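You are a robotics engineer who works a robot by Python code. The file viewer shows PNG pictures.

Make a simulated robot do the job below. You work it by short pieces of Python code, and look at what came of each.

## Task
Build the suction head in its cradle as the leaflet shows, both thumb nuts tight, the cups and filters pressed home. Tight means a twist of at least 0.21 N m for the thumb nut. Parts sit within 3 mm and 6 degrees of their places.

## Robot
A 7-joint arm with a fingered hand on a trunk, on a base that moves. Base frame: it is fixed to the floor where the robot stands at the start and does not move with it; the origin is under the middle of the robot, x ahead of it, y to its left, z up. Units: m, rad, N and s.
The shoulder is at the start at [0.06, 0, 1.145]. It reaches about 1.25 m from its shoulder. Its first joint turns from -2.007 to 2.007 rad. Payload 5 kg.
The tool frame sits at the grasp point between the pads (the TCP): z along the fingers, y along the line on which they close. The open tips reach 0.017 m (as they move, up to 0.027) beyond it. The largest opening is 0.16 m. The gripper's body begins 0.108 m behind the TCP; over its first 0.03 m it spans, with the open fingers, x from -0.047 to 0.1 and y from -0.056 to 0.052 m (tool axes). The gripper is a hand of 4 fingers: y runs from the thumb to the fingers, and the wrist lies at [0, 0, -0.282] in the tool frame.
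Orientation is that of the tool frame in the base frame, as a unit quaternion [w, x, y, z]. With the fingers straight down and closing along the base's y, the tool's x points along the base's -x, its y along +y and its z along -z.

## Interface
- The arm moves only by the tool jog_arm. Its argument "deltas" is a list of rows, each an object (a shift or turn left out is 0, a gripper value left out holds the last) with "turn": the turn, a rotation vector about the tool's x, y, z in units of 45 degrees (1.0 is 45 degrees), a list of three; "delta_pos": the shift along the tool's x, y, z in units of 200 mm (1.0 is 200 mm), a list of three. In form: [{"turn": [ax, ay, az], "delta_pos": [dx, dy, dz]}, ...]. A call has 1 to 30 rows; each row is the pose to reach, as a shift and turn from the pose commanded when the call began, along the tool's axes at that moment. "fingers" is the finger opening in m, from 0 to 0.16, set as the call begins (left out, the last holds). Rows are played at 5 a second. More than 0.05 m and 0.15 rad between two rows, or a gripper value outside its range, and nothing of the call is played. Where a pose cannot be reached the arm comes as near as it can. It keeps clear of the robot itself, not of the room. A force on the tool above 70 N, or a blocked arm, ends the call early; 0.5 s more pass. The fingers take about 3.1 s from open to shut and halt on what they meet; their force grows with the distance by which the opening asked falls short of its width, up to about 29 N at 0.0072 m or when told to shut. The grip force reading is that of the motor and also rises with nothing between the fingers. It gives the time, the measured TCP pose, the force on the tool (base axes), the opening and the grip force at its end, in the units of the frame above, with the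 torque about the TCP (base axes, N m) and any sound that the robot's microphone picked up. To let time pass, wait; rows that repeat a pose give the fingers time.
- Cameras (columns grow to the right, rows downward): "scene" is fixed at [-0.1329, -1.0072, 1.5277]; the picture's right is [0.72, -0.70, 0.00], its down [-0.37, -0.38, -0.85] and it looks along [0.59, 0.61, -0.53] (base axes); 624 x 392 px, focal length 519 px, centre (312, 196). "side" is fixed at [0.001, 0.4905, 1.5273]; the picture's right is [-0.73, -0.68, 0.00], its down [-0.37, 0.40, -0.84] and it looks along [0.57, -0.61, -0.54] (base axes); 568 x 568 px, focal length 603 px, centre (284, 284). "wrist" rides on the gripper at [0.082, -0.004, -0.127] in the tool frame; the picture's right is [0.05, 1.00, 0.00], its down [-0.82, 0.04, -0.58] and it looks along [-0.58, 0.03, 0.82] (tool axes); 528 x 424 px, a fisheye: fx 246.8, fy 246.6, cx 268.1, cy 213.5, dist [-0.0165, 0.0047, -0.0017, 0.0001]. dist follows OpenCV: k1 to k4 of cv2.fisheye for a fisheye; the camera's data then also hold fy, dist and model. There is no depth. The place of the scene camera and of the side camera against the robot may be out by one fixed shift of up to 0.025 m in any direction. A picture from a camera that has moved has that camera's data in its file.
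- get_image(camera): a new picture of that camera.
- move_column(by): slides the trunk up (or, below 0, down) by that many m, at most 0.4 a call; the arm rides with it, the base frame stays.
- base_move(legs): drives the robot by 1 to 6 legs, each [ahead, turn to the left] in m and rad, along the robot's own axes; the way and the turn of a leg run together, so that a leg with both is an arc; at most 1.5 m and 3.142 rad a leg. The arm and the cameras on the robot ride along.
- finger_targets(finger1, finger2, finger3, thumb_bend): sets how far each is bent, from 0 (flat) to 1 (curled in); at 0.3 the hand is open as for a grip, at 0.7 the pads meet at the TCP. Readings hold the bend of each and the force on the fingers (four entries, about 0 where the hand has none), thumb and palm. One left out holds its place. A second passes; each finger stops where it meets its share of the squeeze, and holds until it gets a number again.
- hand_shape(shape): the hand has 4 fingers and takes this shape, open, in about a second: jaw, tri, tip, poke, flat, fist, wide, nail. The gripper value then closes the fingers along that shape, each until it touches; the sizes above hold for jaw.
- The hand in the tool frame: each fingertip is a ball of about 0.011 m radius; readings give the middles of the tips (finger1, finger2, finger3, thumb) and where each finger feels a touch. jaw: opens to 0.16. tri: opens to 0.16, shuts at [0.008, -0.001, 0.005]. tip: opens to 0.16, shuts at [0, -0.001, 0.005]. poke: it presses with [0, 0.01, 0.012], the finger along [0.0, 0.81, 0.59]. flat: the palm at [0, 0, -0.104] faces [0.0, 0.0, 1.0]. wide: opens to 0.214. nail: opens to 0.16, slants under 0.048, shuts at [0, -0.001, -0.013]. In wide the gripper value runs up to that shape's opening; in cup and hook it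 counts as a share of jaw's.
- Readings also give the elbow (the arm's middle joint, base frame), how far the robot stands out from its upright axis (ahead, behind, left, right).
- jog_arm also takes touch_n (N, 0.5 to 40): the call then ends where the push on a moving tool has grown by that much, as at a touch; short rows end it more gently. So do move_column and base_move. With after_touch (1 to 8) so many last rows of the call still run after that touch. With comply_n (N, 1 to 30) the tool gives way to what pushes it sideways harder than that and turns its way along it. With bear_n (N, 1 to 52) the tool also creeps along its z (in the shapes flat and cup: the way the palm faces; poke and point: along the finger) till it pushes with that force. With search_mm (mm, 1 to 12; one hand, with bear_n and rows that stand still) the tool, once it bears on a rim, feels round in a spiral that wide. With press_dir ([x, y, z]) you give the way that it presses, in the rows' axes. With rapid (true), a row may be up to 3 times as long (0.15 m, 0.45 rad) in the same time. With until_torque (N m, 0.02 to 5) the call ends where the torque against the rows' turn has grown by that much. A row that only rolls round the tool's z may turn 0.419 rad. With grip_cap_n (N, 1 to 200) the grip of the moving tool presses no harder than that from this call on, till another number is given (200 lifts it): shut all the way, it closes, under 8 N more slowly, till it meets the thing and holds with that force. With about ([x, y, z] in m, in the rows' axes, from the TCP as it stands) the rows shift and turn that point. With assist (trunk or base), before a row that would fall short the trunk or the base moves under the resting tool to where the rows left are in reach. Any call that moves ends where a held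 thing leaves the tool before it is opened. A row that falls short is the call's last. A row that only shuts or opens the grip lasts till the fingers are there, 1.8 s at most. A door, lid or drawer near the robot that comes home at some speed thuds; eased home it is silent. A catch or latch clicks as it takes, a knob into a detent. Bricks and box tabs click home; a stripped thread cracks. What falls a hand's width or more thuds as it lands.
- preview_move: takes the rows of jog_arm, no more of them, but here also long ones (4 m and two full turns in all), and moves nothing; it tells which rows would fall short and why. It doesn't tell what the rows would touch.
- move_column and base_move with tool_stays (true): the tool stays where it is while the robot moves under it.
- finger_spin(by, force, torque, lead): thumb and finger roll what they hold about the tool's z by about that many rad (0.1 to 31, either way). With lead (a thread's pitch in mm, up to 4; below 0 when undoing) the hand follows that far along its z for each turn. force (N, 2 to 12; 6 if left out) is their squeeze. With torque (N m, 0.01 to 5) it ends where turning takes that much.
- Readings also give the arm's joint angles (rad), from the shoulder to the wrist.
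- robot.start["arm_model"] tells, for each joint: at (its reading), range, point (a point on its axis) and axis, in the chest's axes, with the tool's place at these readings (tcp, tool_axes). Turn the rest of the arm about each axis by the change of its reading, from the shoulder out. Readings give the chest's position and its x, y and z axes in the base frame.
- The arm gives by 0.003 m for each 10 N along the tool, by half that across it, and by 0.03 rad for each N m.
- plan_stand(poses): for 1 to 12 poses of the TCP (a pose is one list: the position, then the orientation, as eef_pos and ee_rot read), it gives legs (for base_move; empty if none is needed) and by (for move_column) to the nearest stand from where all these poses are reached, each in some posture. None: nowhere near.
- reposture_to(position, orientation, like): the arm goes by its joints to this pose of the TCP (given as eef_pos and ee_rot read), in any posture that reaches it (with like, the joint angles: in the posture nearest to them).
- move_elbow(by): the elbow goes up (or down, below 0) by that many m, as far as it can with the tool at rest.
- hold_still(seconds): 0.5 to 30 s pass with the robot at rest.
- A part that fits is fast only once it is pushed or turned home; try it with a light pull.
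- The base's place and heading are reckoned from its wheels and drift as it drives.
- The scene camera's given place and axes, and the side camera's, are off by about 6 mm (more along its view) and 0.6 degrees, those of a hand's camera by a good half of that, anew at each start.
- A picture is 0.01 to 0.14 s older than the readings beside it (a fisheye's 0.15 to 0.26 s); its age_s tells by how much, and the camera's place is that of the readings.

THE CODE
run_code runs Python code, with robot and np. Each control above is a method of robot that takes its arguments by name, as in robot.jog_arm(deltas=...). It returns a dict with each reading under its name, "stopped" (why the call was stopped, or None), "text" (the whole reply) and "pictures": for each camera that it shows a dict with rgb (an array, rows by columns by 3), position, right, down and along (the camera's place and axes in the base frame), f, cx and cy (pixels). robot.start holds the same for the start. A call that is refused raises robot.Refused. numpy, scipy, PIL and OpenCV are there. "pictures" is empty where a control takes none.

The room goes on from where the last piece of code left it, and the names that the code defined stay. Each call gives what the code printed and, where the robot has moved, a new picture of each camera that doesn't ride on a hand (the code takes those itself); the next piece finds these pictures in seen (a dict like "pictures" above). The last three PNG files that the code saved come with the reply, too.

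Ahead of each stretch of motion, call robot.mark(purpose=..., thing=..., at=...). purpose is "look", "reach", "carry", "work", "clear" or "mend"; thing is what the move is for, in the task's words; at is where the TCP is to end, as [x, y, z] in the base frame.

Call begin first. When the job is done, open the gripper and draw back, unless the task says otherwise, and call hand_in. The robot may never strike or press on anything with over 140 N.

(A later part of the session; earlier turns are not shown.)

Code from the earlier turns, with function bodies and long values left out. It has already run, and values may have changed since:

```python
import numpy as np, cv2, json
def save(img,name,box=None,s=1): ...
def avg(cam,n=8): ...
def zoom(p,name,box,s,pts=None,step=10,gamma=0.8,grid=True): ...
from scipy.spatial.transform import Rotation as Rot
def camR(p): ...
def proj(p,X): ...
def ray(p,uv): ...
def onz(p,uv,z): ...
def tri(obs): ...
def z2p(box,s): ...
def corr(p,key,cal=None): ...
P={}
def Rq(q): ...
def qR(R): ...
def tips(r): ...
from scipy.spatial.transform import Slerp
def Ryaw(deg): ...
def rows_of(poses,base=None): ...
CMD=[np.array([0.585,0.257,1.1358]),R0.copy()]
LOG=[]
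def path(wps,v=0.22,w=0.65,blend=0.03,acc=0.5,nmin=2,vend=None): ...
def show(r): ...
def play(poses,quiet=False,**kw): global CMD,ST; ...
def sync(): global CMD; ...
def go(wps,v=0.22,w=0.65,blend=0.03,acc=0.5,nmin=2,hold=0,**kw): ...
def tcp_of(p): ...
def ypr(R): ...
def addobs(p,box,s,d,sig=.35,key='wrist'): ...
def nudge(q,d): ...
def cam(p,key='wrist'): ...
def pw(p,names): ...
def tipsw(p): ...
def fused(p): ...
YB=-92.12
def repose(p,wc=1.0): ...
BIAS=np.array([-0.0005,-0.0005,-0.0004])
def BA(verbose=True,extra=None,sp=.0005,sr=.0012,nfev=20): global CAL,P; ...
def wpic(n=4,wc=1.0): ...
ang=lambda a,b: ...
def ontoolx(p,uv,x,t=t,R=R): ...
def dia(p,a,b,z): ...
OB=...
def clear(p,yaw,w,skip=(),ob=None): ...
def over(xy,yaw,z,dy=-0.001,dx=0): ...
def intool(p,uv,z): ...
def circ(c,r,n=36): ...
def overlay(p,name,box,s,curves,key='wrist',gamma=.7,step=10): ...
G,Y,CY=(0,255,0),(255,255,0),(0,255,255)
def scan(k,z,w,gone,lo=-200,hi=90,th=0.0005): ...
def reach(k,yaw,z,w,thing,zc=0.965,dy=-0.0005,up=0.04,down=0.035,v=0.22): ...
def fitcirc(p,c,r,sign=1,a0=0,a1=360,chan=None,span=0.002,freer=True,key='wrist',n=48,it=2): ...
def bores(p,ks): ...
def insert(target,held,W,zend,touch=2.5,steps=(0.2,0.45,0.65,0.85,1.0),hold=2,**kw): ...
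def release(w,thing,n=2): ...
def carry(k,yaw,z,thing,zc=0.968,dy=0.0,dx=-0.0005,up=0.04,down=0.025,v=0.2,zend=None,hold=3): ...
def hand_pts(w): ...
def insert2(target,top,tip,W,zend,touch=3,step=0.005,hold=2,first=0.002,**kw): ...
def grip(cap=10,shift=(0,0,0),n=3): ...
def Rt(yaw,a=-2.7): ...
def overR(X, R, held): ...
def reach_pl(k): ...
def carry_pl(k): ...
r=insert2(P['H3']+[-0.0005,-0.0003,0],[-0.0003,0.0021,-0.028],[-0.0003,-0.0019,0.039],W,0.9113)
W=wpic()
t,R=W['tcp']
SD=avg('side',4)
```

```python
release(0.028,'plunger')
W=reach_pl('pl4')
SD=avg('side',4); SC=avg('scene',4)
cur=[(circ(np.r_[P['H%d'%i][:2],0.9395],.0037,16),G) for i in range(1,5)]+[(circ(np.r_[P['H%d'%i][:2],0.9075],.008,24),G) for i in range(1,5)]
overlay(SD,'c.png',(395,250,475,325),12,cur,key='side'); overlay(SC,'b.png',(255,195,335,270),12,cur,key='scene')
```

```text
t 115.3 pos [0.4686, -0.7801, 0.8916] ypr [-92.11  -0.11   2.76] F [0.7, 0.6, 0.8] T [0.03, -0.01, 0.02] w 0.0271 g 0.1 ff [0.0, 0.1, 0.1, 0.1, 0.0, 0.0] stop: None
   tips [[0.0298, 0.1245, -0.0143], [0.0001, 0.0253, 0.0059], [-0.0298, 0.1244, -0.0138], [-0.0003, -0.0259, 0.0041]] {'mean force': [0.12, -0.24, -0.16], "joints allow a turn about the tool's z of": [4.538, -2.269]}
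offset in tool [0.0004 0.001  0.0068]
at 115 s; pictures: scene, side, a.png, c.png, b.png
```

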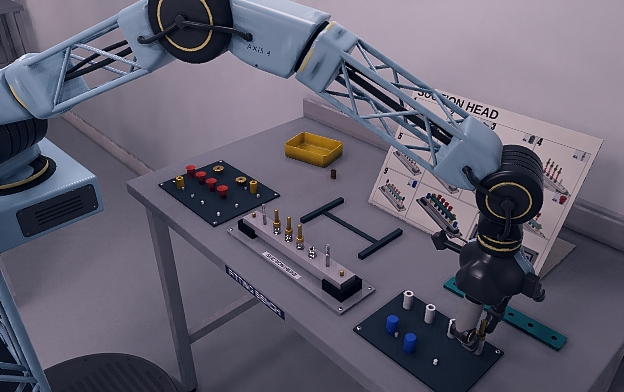

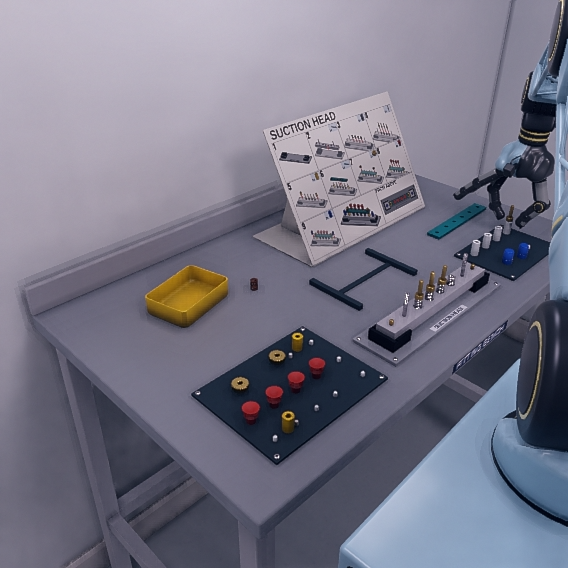

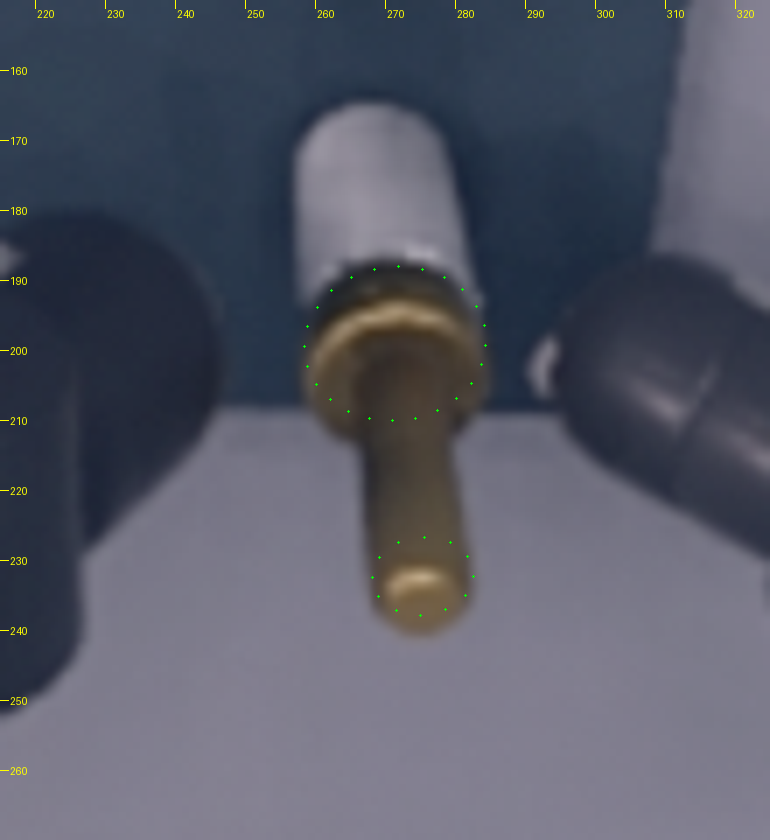

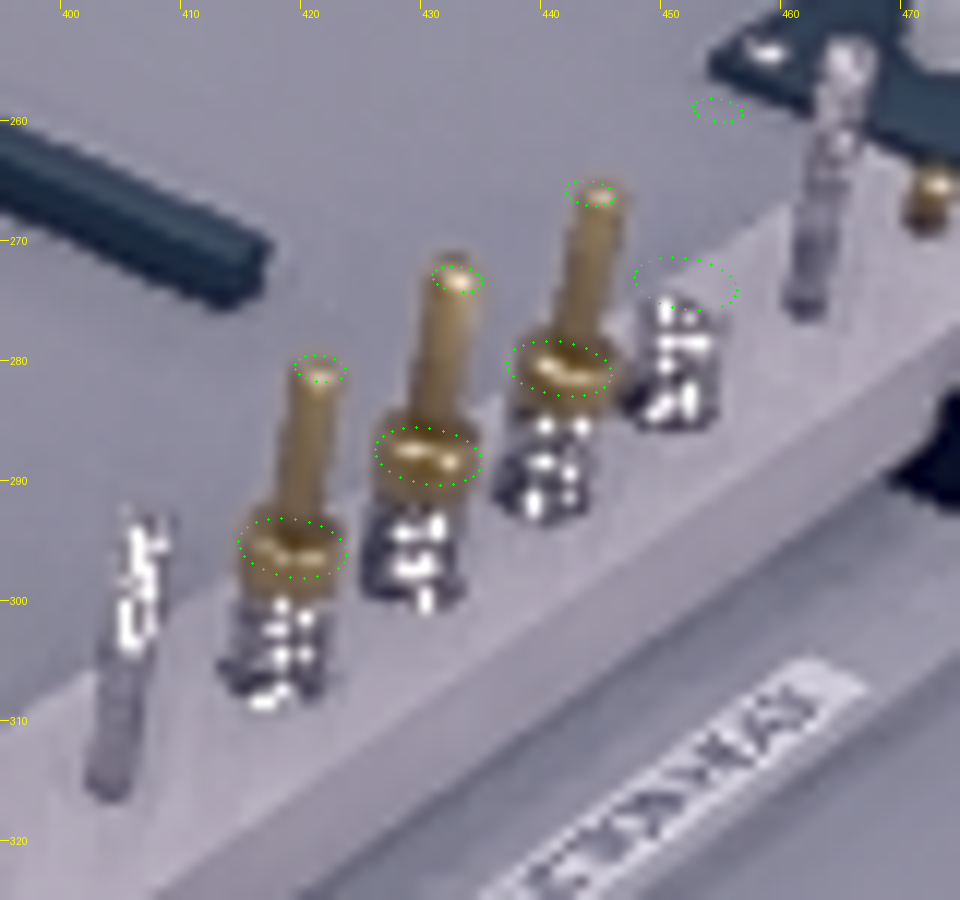

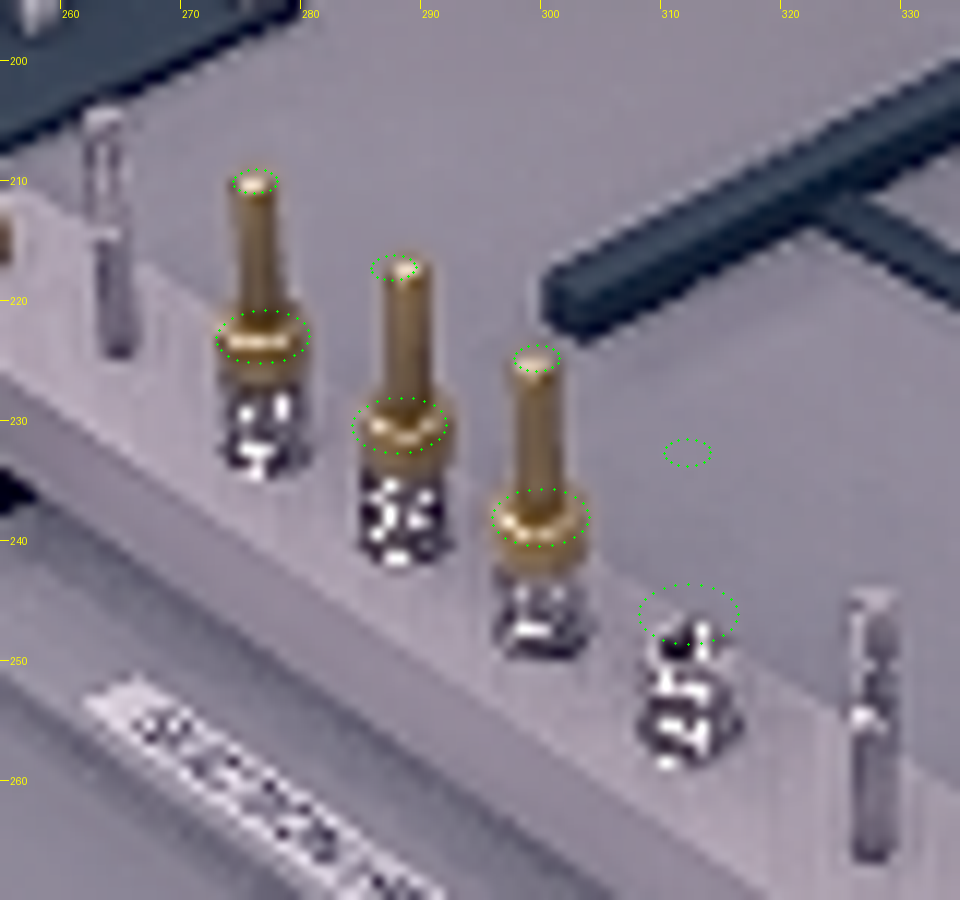

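```python
r=grip(shift=(0.0012,-0.0006,-0.0010))
if r['gripper_force']>3: W=carry_pl('H4')
```

```text
t 116.3 pos [0.4709, -0.7792, 0.8897] ypr [-92.11  -0.11   2.76] F [-1.0, -0.6, 0.1] T [0.0, 0.0, 0.01] w 0.0103 g 10.0 ff [0.0, 3.1, 0.0, 0.0, 3.2, 0.1] stop: None
   tips [[0.0306, 0.1229, -0.0146], [-0.0003, 0.0169, 0.0073], [-0.0298, 0.1244, -0.0138], [0.0003, -0.0191, 0.0038]] {'mean force': [-0.29, -0.24, 0.32], 'touch': [None, [0.0, 0.0079, 0.006], None, [0.0002, -0.0083, 0.005]], "joints allow a turn about the tool's z of": [4.538, -2.269]}
t 120.1 pos [0.4284, -0.4401, 0.9483] ypr [-92.11  -0.11   2.76] F [-0.5, 0.3, -0.3] T [-0.01, 0.02, -0.01] w 0.0117 g 9.6 ff [0.0, 8.9, 0.0, 0.1, 9.0, 0.0] stop: None
   tips [[0.0302, 0.0954, 0.0049], [0.0002, 0.0161, 0.0051], [-0.0297, 0.0947, 0.005], [-0.0003, -0.0183, 0.0036]] {'mean force': [-0.14, -0.05, -0.53], 'touch': [None, [0.0002, 0.0085, 0.0058], None, [-0.0001, -0.0077, 0.004]], "joints allow a turn about the tool's z of": [4.887, -2.967]}
[ 0.4279 -0.4395  0.948 ]
axis in tool [-0.0004  0.001  -0.029 ] [[272.2909 235.0937]]
axis in tool [-0.0002 -0.0022  0.038 ] [[266.2375 175.8571]]
at 120 s; pictures: scene, side, a.png, b.png, c.png
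```

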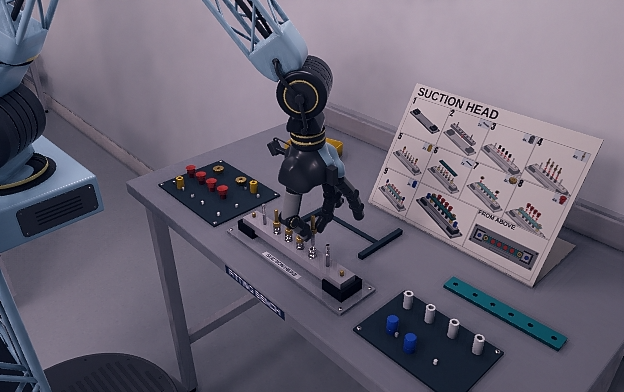

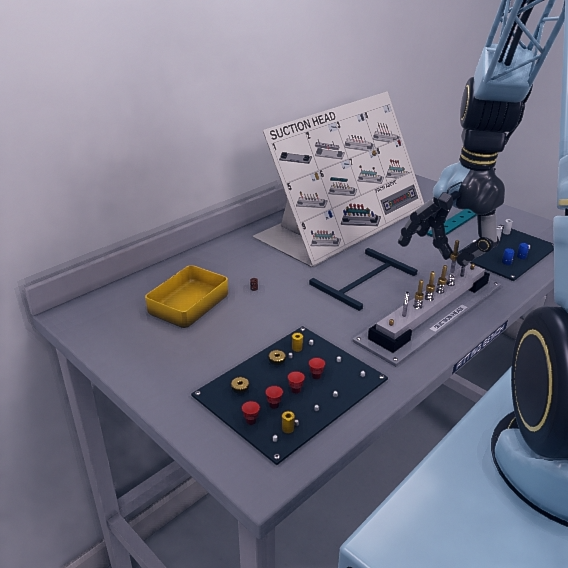

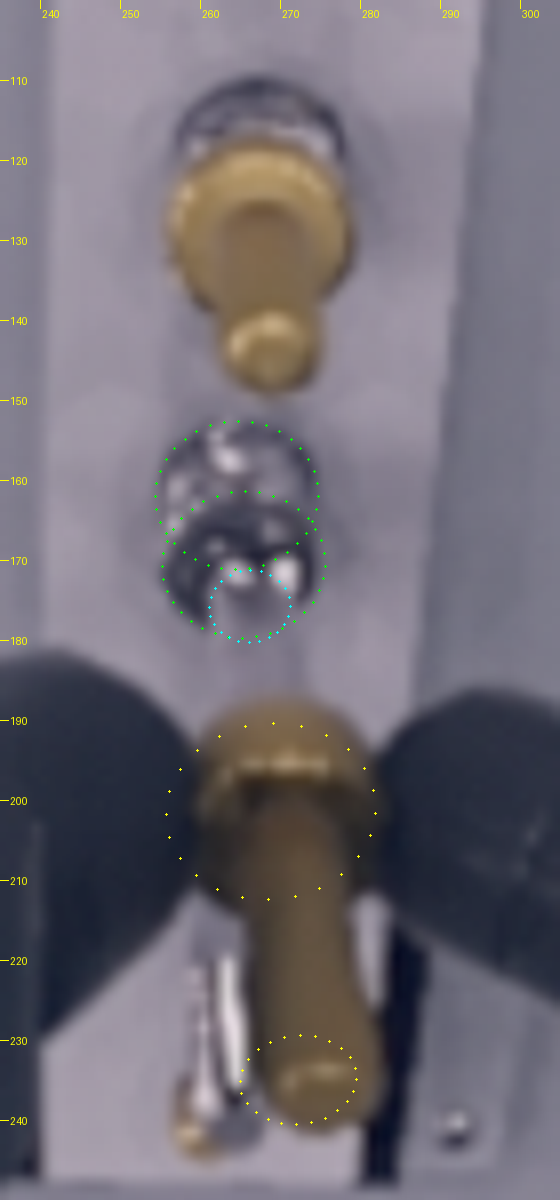

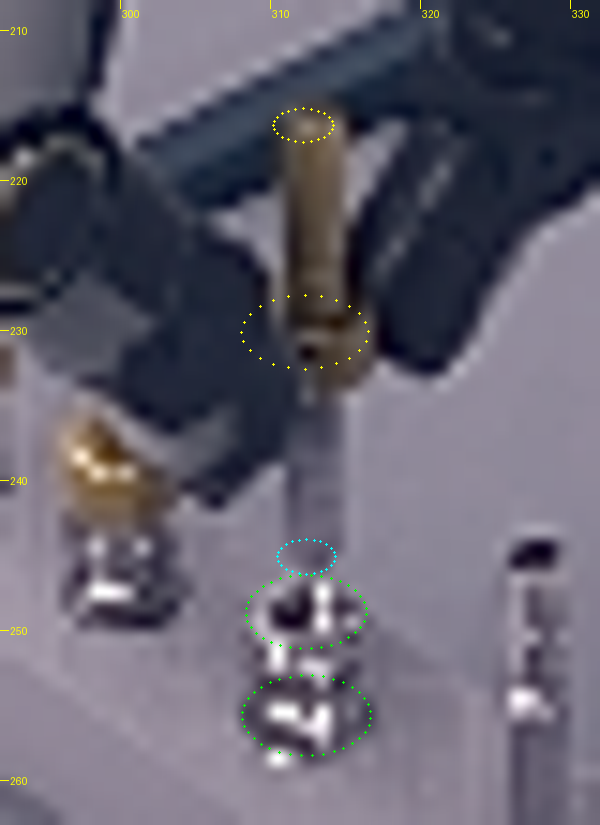

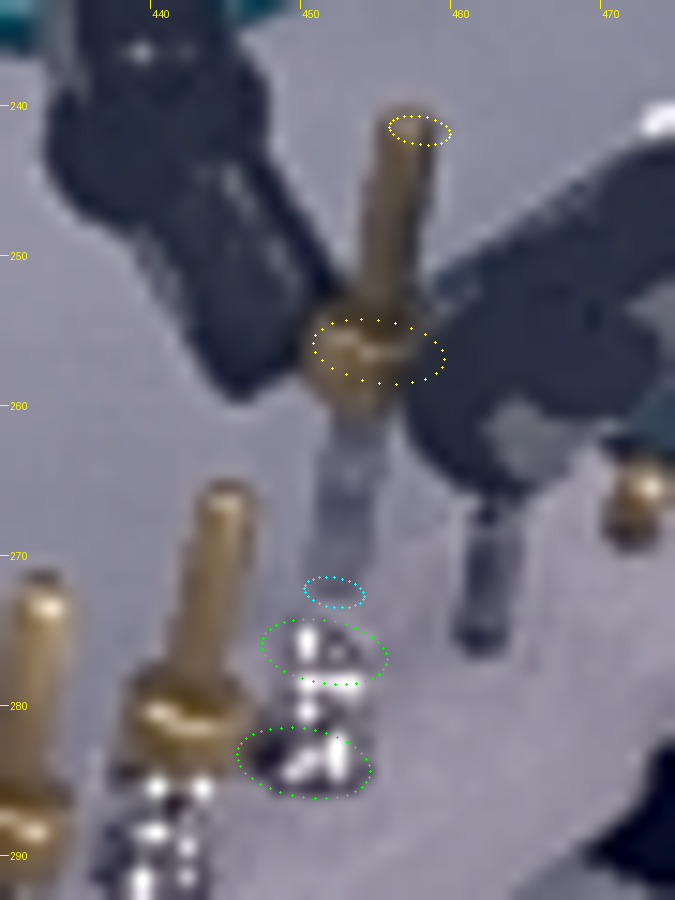

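```python
r=insert2(P['H4']+[0.0,0.0,0],[-0.0007,0.0022,-0.029],[-0.0005,-0.0018,0.038],W,0.9108)
W=wpic(); t,R=W['tcp']; print(t); SD=avg('side',4)
overlay(W,'a.png',(225,130,325,260),6,[(circ(P['H4'],.0084),G)])
zoom(SD,'c.png',(420,240,480,305),10,gamma=.7)
for k,g in(('sp2',[]),('sp1',['sp2'])): scan(k,0.8745,0.030,g,lo=-190,hi=60)
```

```text
corr mm [-0.97  0.33] tilt deg [-0.1  -0.64  0.  ] dz 0.0372
t 122.5 pos [0.4273, -0.4384, 0.9109] ypr [-92.12  -0.43   3.25] F [0.7, -1.2, -0.2] T [0.0, 0.0, 0.02] w 0.0117 g 10.2 ff [0.1, 9.1, 0.0, 0.0, 8.9, 0.0] stop: None
   tips [[0.0302, 0.0954, 0.0049], [0.0002, 0.0161, 0.0051], [-0.0297, 0.0947, 0.005], [-0.0003, -0.0183, 0.0036]] {'mean force': [0.63, -0.26, -0.12], 'touch': [None, [0.0017, 0.0085, 0.0051], None, [0.0003, -0.0078, 0.0041]], "joints allow a turn about the tool's z of": [4.887, -3.142]}
[ 0.4268 -0.4384  0.9114]
sp2 -166:0.5 -162:0.5 -158:0.5 -154:0.5 -150:0.6 -146:1.0 -142:1.6 -138:2.5 -134:3.4 -130:4.5 -126:5.7 -122:7.0 -118:8.3 -114:9.6 -110:11.0 -106:12.4 -102:13.8 -98:15.2 -94:16.6 -90:17.4 -86:16.0 -82:14.5 -78:13.1 -74:11.7 -70:10.3 -66:8.9 -62:7.5 -58:6.2 -54:5.0 -50:3.8 -46:2.8 -42:1.9 -38:1.2 -34:0.8 -30:0.5 -26:0.5 -22:0.5 -18:0.5 -14:0.5 -10:0.5 -6:0.8 -2:0.7 2:0.7 6:0.9
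sp1 -190:0.7 -186:0.5 -90:0.9 -46:1.0 -42:2.6 -38:4.2 -34:3.7 -30:3.3 -26:3.0 -22:2.7 -18:2.4 -14:1.7 -10:1.2 -6:1.0 -2:1.0 2:1.0 6:1.0 10:1.0 14:1.2 18:1.6 22:2.3 26:3.2 30:4.2 34:5.4 38:3.7 42:2.0
at 123 s; pictures: scene, side, a.png, c.png
```

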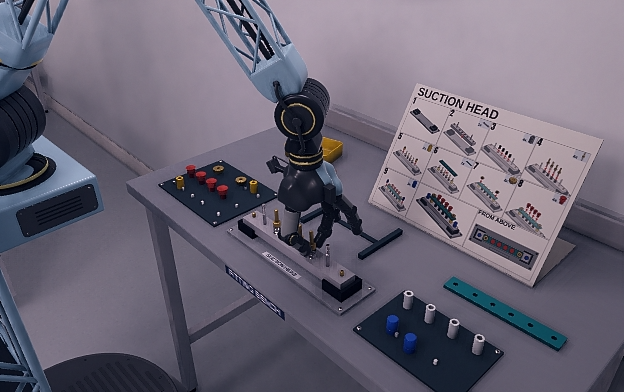

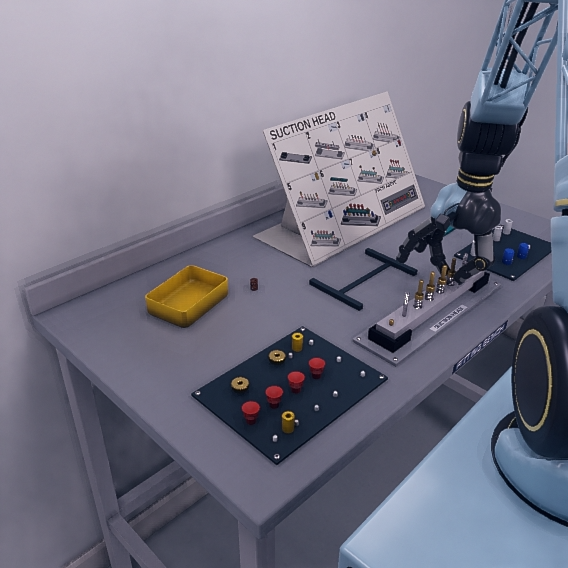

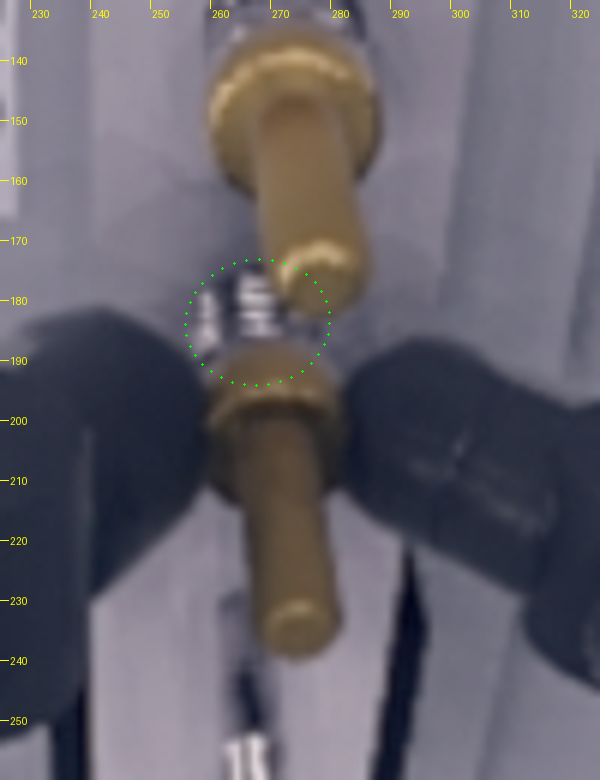

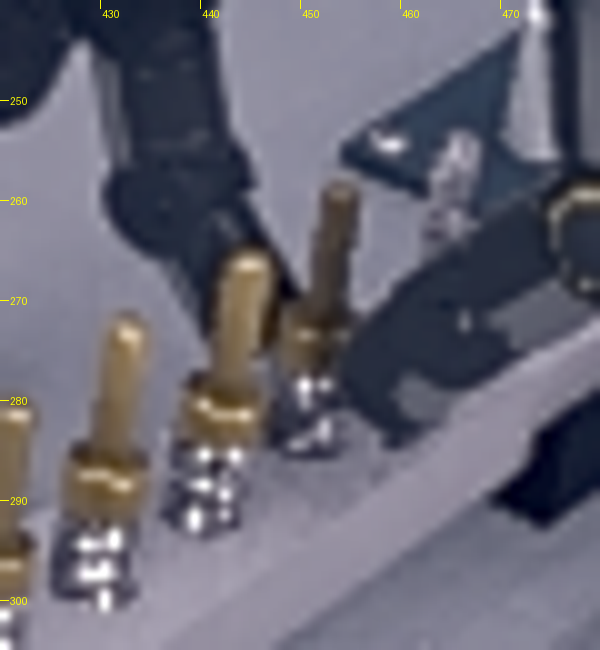

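```python
def reach2(X,Rg,held,w,thing,zc=0.97,up=0.04,down=0.035,v=0.22,hold=2):
    g=overR(X,Rg,held); p=CMD[0].copy(); Rp=CMD[1]; sl=Slerp([0,1],Rot.from_matrix([Rp,Rg]))
    robot.mark(purpose='reach',thing=thing,at=g.tolist())
    d=(g-p)[:2]; d/=np.linalg.norm(d)
    wps=[(np.r_[p[:2],max(p[2]+up,zc-0.006)],Rp),(np.r_[p[:2]+d*0.04,zc],sl(.1).as_matrix()),(np.r_[g[:2]-d*0.04,zc],sl(.9).as_matrix()),(np.r_[g[:2],max(g[2]+down,zc-0.03)],Rg),(g,Rg)]
    ps=path(wps,v=v,acc=0.35,blend=0.02)
    return play(ps+[ps[-1]]*hold,fingers=w)
def carry2(X,Rg,held,thing,zc,up=0.04,down=0.02,v=0.2,zend=None,hold=3):
    g=overR(X,Rg,held); p=CMD[0].copy(); Rp=CMD[1]; sl=Slerp([0,1],Rot.from_matrix([Rp,Rg]))
    robot.mark(purpose='carry',thing=thing,at=[g[0],g[1],zend or g[2]])
    d=(g-p)[:2]; d/=np.linalg.norm(d)
    wps=[(np.r_[p[:2],max(p[2]+up,zc-0.04)],Rp),(np.r_[p[:2]+d*0.05,zc],sl(.15).as_matrix()),(np.r_[g[:2]-d*0.015,zc],sl(.97).as_matrix()),(np.r_[g[:2],max(g[2]+down,zc-0.012)],Rg),(g,Rg)]
    ps=path(wps,v=v,acc=0.33,blend=0.025)
    return play(ps+[ps[-1]]*hold)
release(0.028,'plunger')
print(clear(over(P['sp1'],-38,0.8745)+BIAS,-38,0.029,['sp1']))
r=reach2(P['sp1'],Rt(-38),[0,-0.0006,-0.001],0.029,'spacer',hold=3)
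W=wpic(); t,R=W['tcp']; print('offset in tool',R.T@(P['sp1']-t))
overlay(W,'a.png',(200,140,340,260),7,[(circ(P['sp1'],.0093),G)])
SD=avg('side',4); SC=avg('scene',4)
cur=[(circ(np.r_[P['H%d'%i][:2],0.9395],.0037,16),G) for i in range(1,5)]+[(circ(np.r_[P['H%d'%i][:2],0.9075],.008,24),G) for i in range(1,5)]
overlay(SD,'c.png',(395,250,475,325),12,cur,key='side'); overlay(SC,'b.png',(255,195,335,270),12,cur,key='scene')
```

```text
(np.float64(0.0039055060111905533), 'peg5')
t 128.8 pos [0.4261, 0.0272, 0.873] ypr [-37.96  -0.01   2.43] F [-0.1, -0.7, 0.1] T [0.0, -0.03, 0.01] w 0.027 g 0.2 ff [0.0, 0.0, 0.0, 0.0, 0.0, 0.1] stop: None
   tips [[0.0296, 0.1247, -0.0154], [-0.0002, 0.0247, 0.0059], [-0.0303, 0.1243, -0.0158], [0.0, -0.0265, 0.004]] {'mean force': [-0.05, -0.03, 0.06], "joints allow a turn about the tool's z of": [0.0, 0.0]}
offset in tool [ 0.0015 -0.0026 -0.0021]
at 129 s; pictures: scene, side, a.png, c.png, b.png
```

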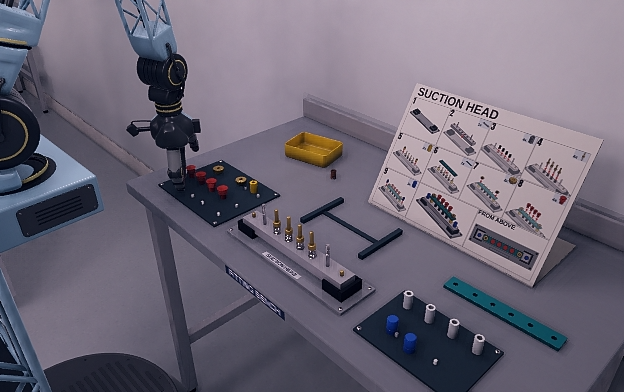

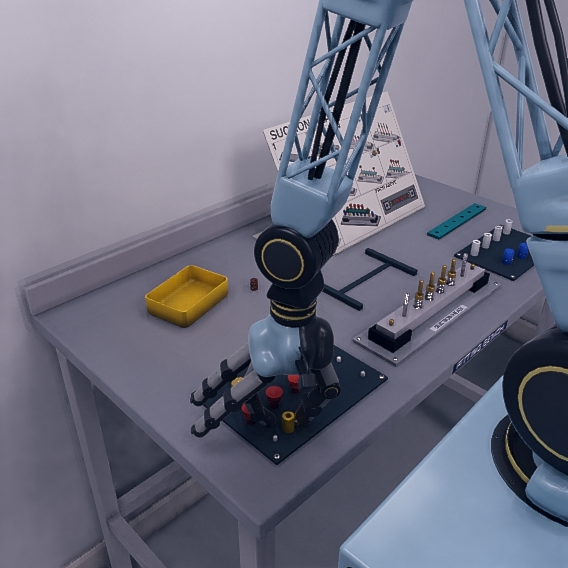

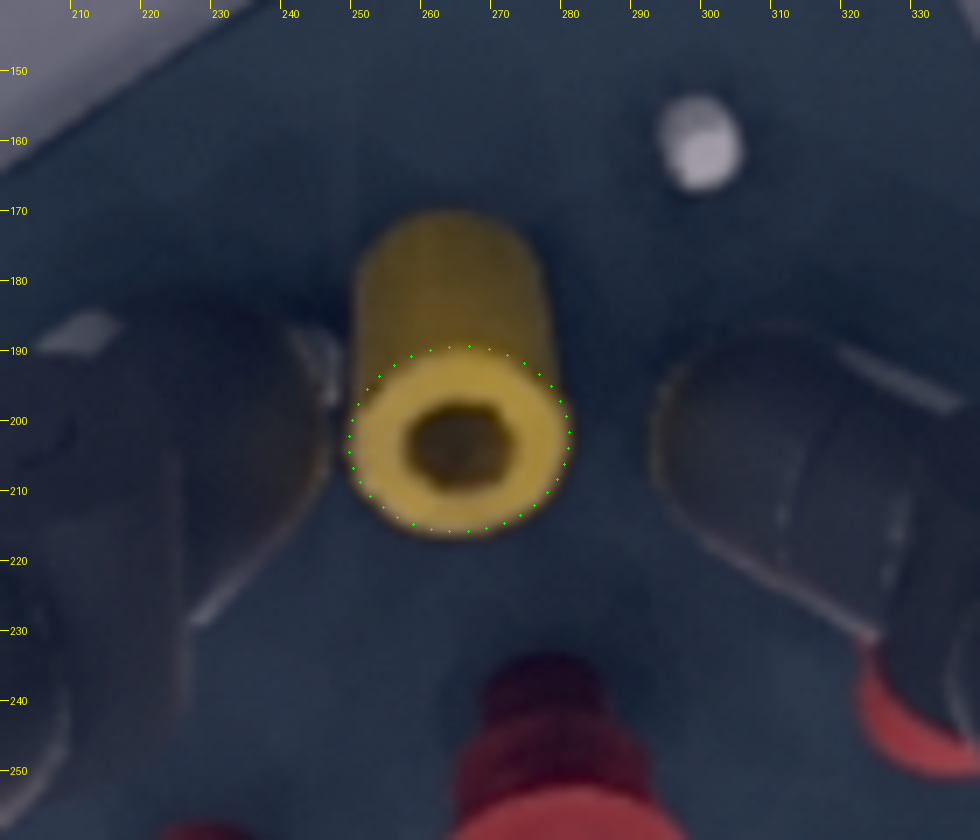

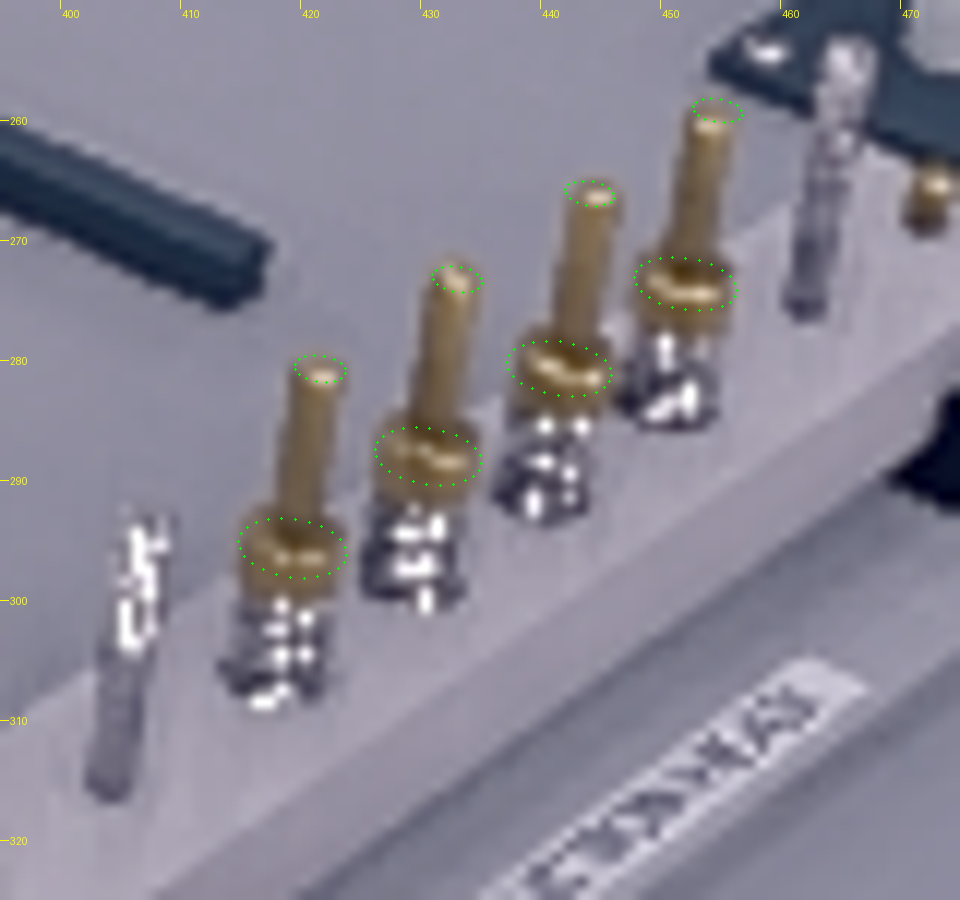

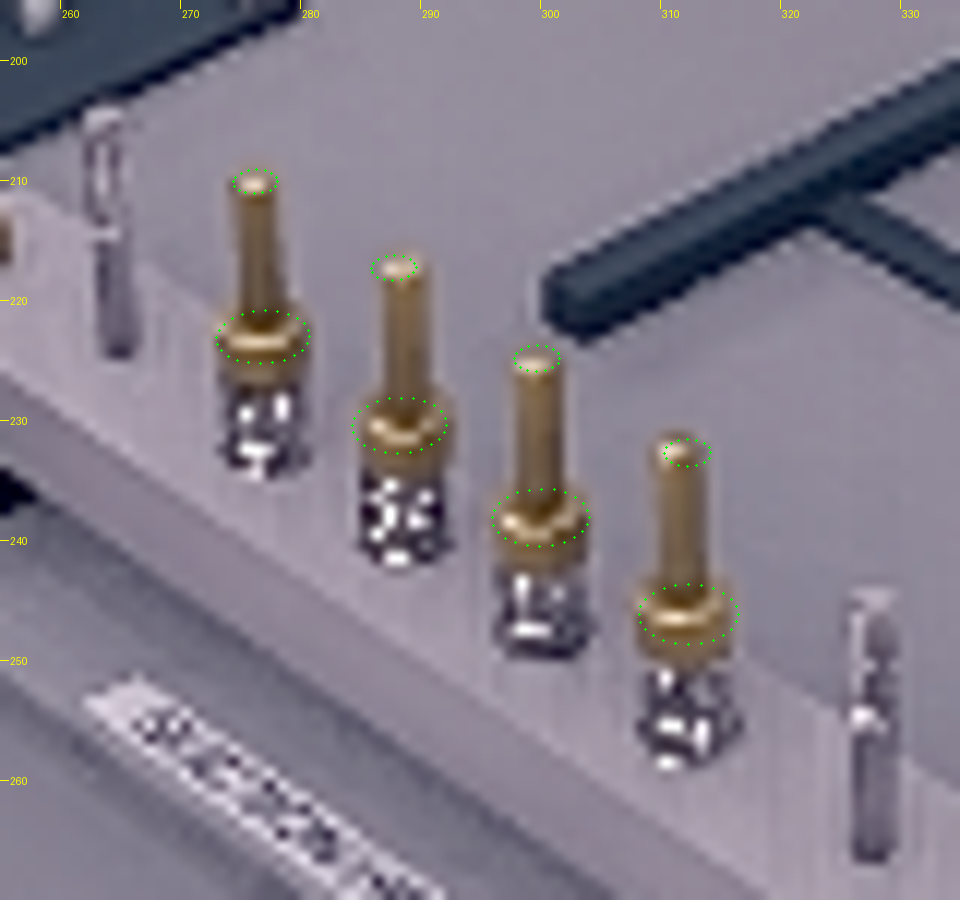

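```python
print(LOG[-1]); print(CMD[0])
g=overR(P['sp1'],Rt(-38,0),[0,-0.0006,-0.001])
print(robot.preview_move(deltas=rows_of([(g,Rt(-38,0))]))['text'])
```

```text
t: 128.8
eef_pos: [0.4261, 0.0272, 0.873]
ee_rot: [0.007, 0.325, 0.945, 0.02]
contact_force: [-0.1, -0.7, 0.1]
mean force: [-0.05, -0.03, 0.06]
torque: [0.0, -0.03, 0.01]
gripper_width: 0.027
gripper_force: 0.2
shape: tip
bend: [0.01, 0.63, 0.02, 0.63]
finger forces: [0.0, 0.0, 0.0, 0.0, 0.0, 0.1]
fingertips: [[0.0296, 0.1247, -0.0154], [-0.0002, 0.0247, 0.0059], [-0.0303, 0.1243, -0.0158], [0.0, -0.0265, 0.004]]
joint angles: [0.154, 0.375, 0.22, 2.562, -0.258, 0.192, -0.606]
elbow: [0.2804, -0.0238, 1.5933]
joints allow a turn about the tool's z of: [0.0, 0.0]
trunk travel left (down, up): [-0.5, 0.49]
robot x, y, heading: [-0.0015, 0.0008, -0.001]
stands out: [0.543, 0.31, 0.35, 0.35]
chest position: [0.0007, -0.0003, 1.1445]
chest axes: [[1.0, 0.0001, 0.0], [-0.0001, 1.0, -0.0001], [0.0, 0.0001, 1.0]]
[0.4228 0.0267 0.8751]
every row is in reach
fingertips at the last pose, as now bent (base frame): [[0.476, 0.143, 0.888], [0.438, 0.046, 0.867], [0.523, 0.106, 0.888], [0.406, 0.005, 0.869]]
at 129 s; pictures: scene, side
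```

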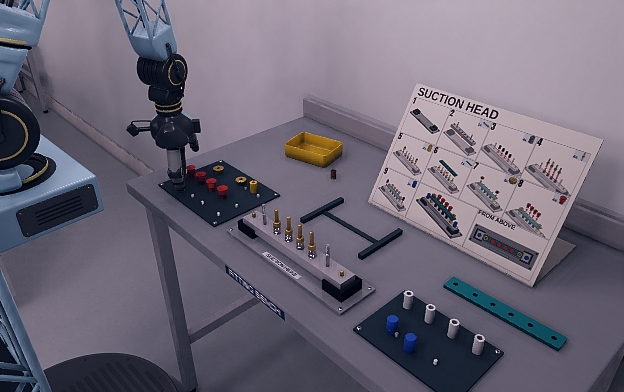

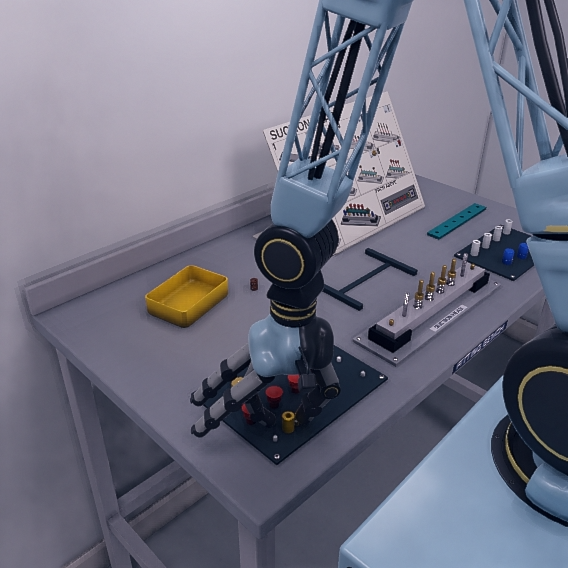

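```python
r=play([(g,Rt(-38,0))]*2)
r=grip()
Wg=wpic(); t,R=Wg['tcp']; print('offset in tool',R.T@(P['sp1']-t))
zoom(Wg,'a.png',(225,150,315,230),8,gamma=.7)
def hover_view(W,axis_top,L,rtop,rbot,extra,box=(235,100,305,230),s=9):
    t,R=W['tcp']; SC=avg('scene',4); SD=avg('side',4); c=t+R@np.array(axis_top); print('tcp',t)
    for z in(0,-L): print('axis in tool',R.T@(c+[0,0,z]-t),proj(cam(W),c+[0,0,z]))
    cur=[(circ(c,rtop),Y),(circ(c-[0,0,L],rbot),CY)]+extra
    overlay(W,'a.png',box,s,cur)
    u=proj(cam(SC,'scene'),t)[0].astype(int); overlay(SC,'b.png',(u[0]-20,u[1]-15,u[0]+20,u[1]+40),14,cur,key='scene')
    u=proj(cam(SD,'side'),t)[0].astype(int); overlay(SD,'c.png',(u[0]-25,u[1]-15,u[0]+20,u[1]+42),14,cur,key='side')
if r['gripper_force']>3:
    del OB['sp1']
    hz=R.T@(P['sp1']-t)
    r=carry2(P['SLt']+[0,0,0.028+0.007],Rt(YB,0),[0,-0.0005,hz[2]],'spacer onto the left stud',zc=0.978,down=0.006,zend=0.912)
    W=wpic()
    hover_view(W,[0,-0.0005,hz[2]],0.028,.0093,.0093,[(circ(P['SLt'],.004,16),G),(circ(np.r_[P['SLt'][:2],0.8842],.004,16),G),(circ(P['NL'],.004,16),G)])
```

```text
t 129.6 pos [0.4233, 0.0272, 0.8728] ypr [-37.92  -0.18  -0.18] F [0.1, 0.7, 0.0] T [-0.01, 0.02, 0.0] w 0.027 g 0.2 ff [0.0, 0.0, 0.0, 0.0, 0.0, 0.0] stop: None
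   tips [[0.0296, 0.1247, -0.0154], [-0.0002, 0.0247, 0.0059], [-0.0303, 0.1243, -0.0158], [0.0, -0.0265, 0.004]] {"joints allow a turn about the tool's z of": [5.061, -3.316]}
t 131.6 pos [0.4233, 0.027, 0.8728] ypr [-37.92  -0.18  -0.18] F [0.1, -0.5, -0.5] T [0.01, 0.02, 0.04] w 0.0129 g 9.4 ff [0.0, 8.5, 0.0, 0.1, 8.5, 0.0] stop: None
   tips [[0.0301, 0.1007, 0.0015], [-0.0002, 0.0164, 0.0066], [-0.0301, 0.0999, 0.0021], [0.0003, -0.0186, 0.0037]] {'mean force': [-0.18, 0.03, 0.05], 'touch': [None, [-0.0012, 0.009, 0.0059], None, [0.0011, -0.0079, 0.0046]], "joints allow a turn about the tool's z of": [5.061, -3.316]}
offset in tool [ 0.0006 -0.0016 -0.002 ]
t 134.9 pos [0.4339, -0.2907, 0.965] ypr [-92.27  -0.57  -0.07] F [0.1, -0.3, -0.8] T [-0.02, -0.01, 0.03] w 0.0128 g 9.7 ff [0.0, 8.4, 0.0, 0.1, 8.4, 0.1] stop: None
   tips [[0.0302, 0.1004, 0.0031], [-0.0002, 0.0164, 0.0066], [-0.03, 0.0944, 0.0046], [0.0003, -0.0186, 0.0037]] {'mean force': [0.03, 0.2, -0.2], 'touch': [None, [-0.0003, 0.0086, 0.006], None, [0.0011, -0.0085, 0.0036]], "joints allow a turn about the tool's z of": [4.712, -3.491]}
tcp [ 0.4333 -0.2904  0.9654]
axis in tool [-0.     -0.0005 -0.002 ] [[268.9402 205.3894]]
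axis in tool [ 0.0002 -0.0005  0.026 ] [[268.7177 182.9981]]
at 135 s; pictures: scene, side, a.png, b.png, c.png
```

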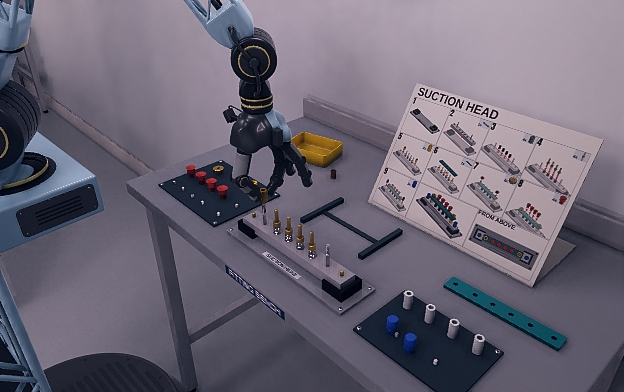

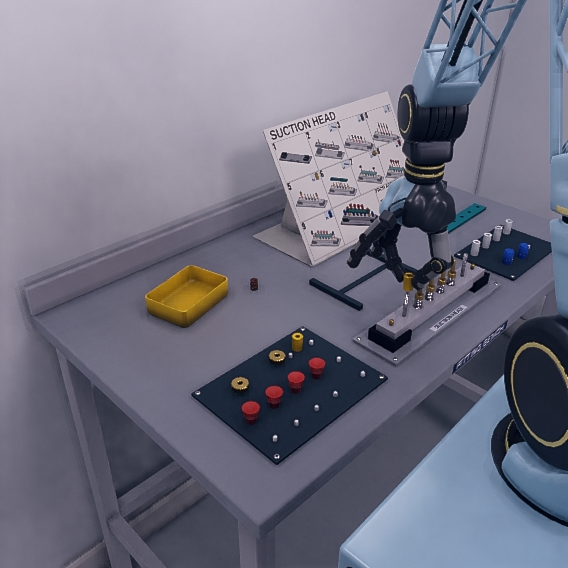

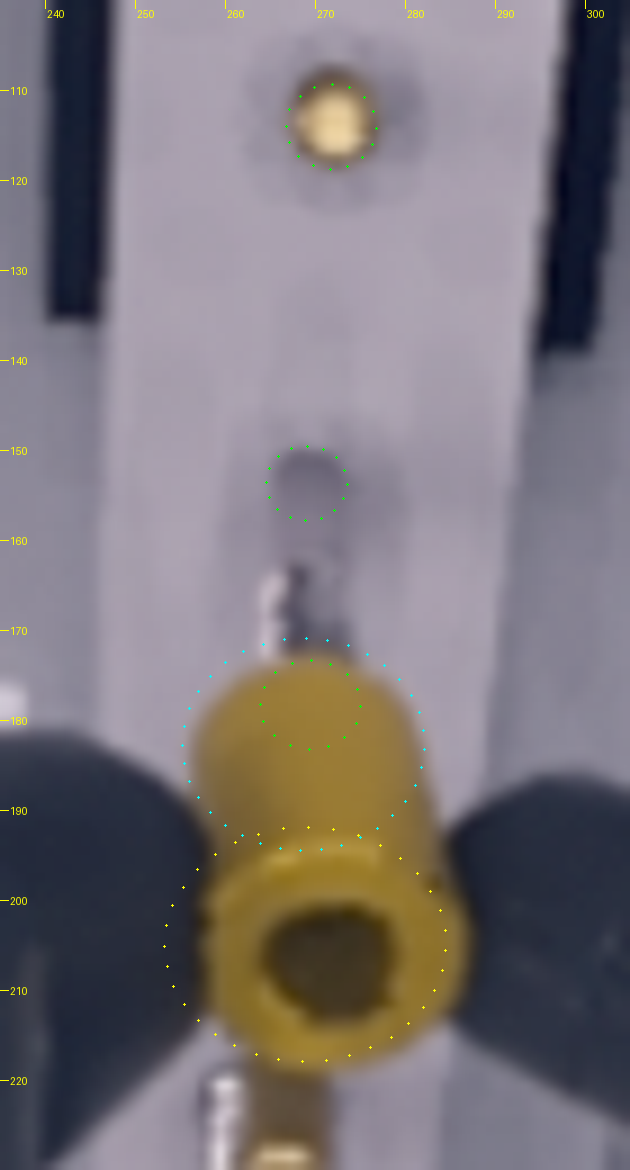

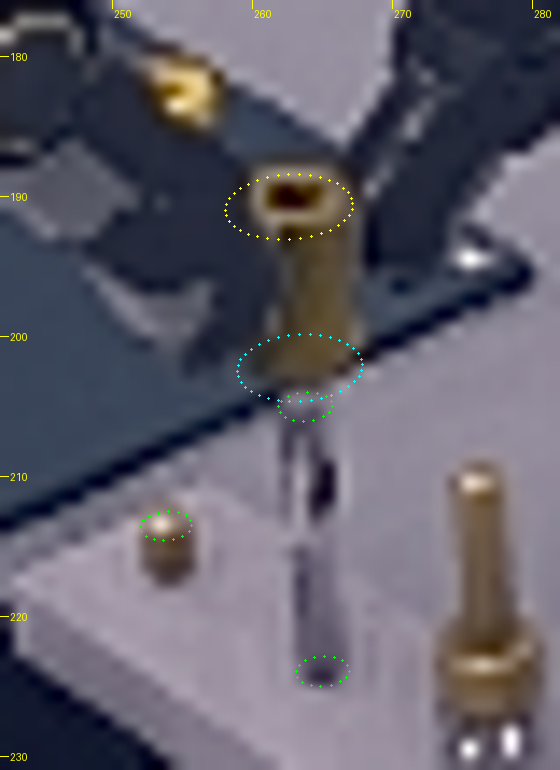

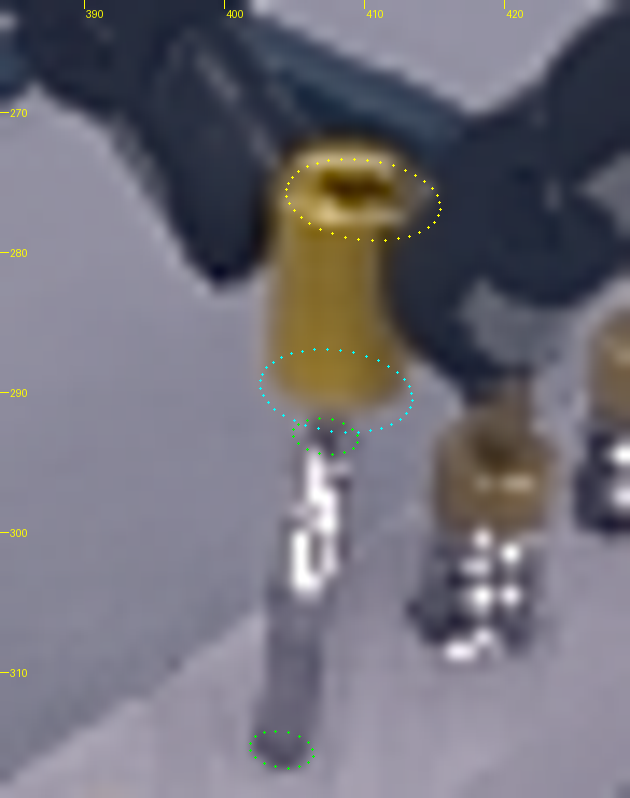

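```python
r=insert2(P['SLt']+[0.0002,0.0,0],[0.0002,0.0011,-0.004],[0.0003,-0.0001,0.024],W,0.9092,touch=3.5)
W=wpic(); t,R=W['tcp']; print(t); SD=avg('side',4)
overlay(W,'a.png',(225,130,325,260),6,[(circ(P['NL'],.004),G)])
zoom(SD,'c.png',(380,265,440,330),10,gamma=.7)
```

```text
corr mm [-0.65 -0.18] tilt deg [ 0.2  -2.51  0.  ] dz 0.0562
t 137.9 pos [0.4343, -0.2919, 0.9092] ypr [-92.19   0.05   2.59] F [-0.8, -0.1, 0.0] T [0.0, -0.03, -0.04] w 0.0128 g 10.0 ff [0.1, 8.3, 0.0, 0.0, 8.7, 0.0] stop: None
   tips [[0.0302, 0.1004, 0.0031], [0.0004, 0.0167, 0.006], [-0.03, 0.0944, 0.0046], [0.0003, -0.0186, 0.0037]] {'mean force': [-0.42, -0.02, 0.25], 'touch': [None, [-0.0011, 0.0091, 0.0058], None, [0.0005, -0.0081, 0.0041]], "joints allow a turn about the tool's z of": [4.712, -3.491]}
[ 0.4335 -0.2909  0.909 ]
at 138 s; pictures: scene, side, a.png, c.png
```

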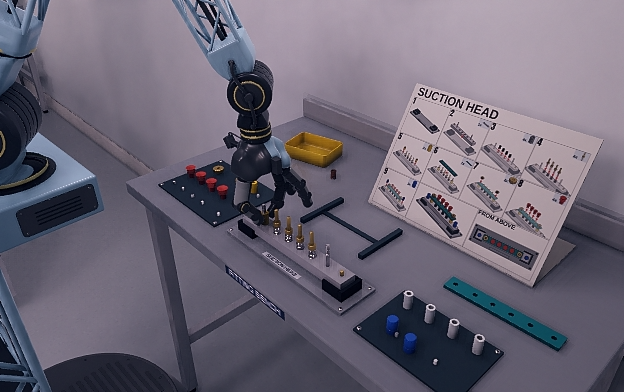

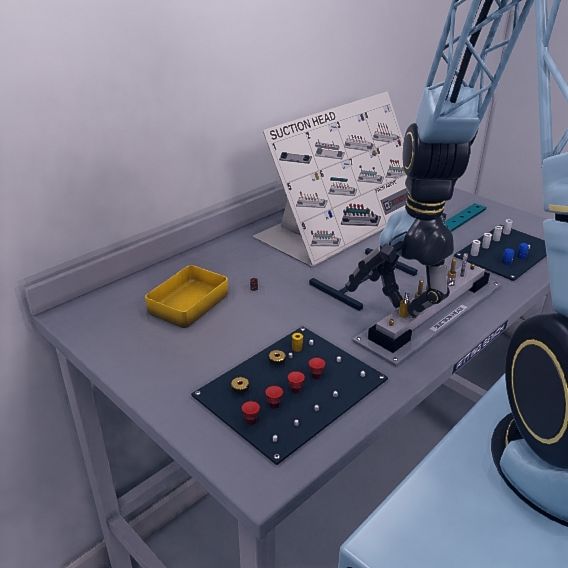

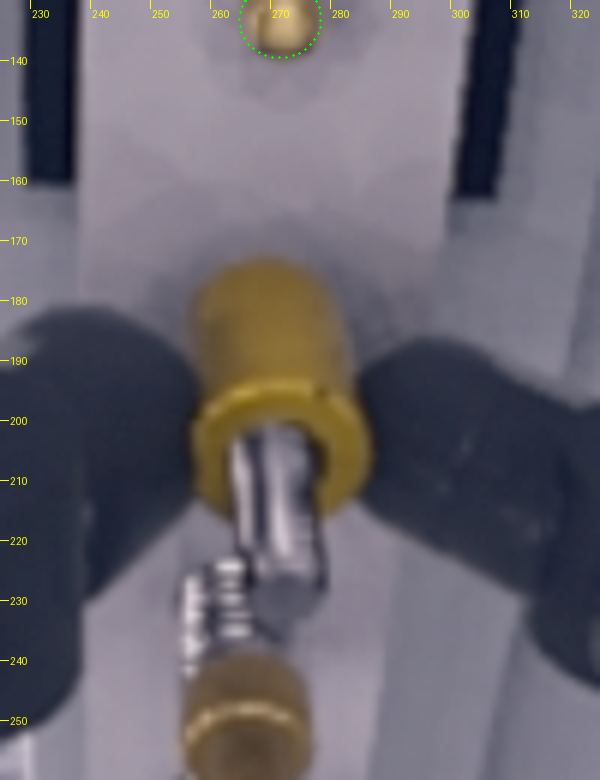

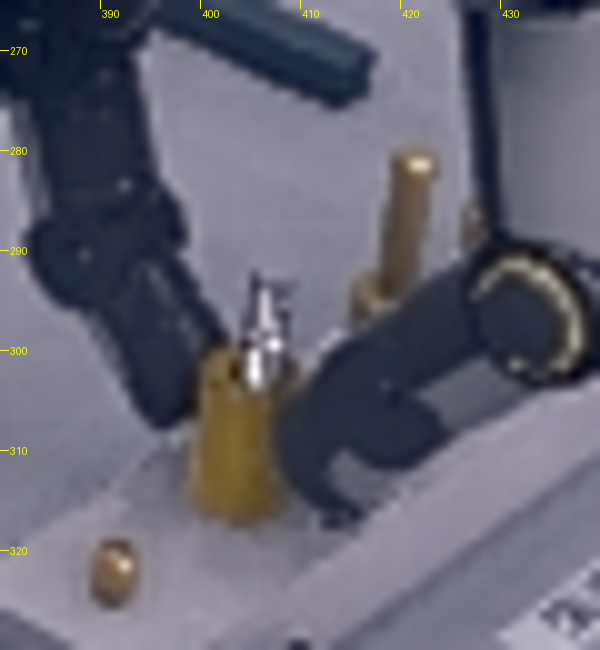

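```python
release(0.030,'spacer')
r=reach2(P['sp2'],Rt(YB),[0,-0.0006,-0.002],0.030,'spacer',zc=0.962,hold=3)
W=wpic(); t,R=W['tcp']; print('offset in tool',R.T@(P['sp2']-t))
overlay(W,'a.png',(200,140,340,260),7,[(circ(P['sp2'],.0093),G)])
```

```text
t 142.6 pos [0.5398, -0.1237, 0.8714] ypr [-92.36  -0.35   2.68] F [1.1, 0.7, -0.4] T [0.0, 0.01, 0.02] w 0.0292 g 0.1 ff [0.0, 0.1, 0.0, 0.0, 0.0, 0.1] stop: None
   tips [[0.0297, 0.123, -0.0135], [-0.0005, 0.0247, 0.0069], [-0.0305, 0.1235, -0.0129], [-0.0004, -0.0274, 0.0037]] {'mean force': [-0.09, 0.09, -0.26], "joints allow a turn about the tool's z of": [4.363, -3.84]}
offset in tool [-0.0004 -0.0008 -0.0033]
at 143 s; pictures: scene, side, a.png
```

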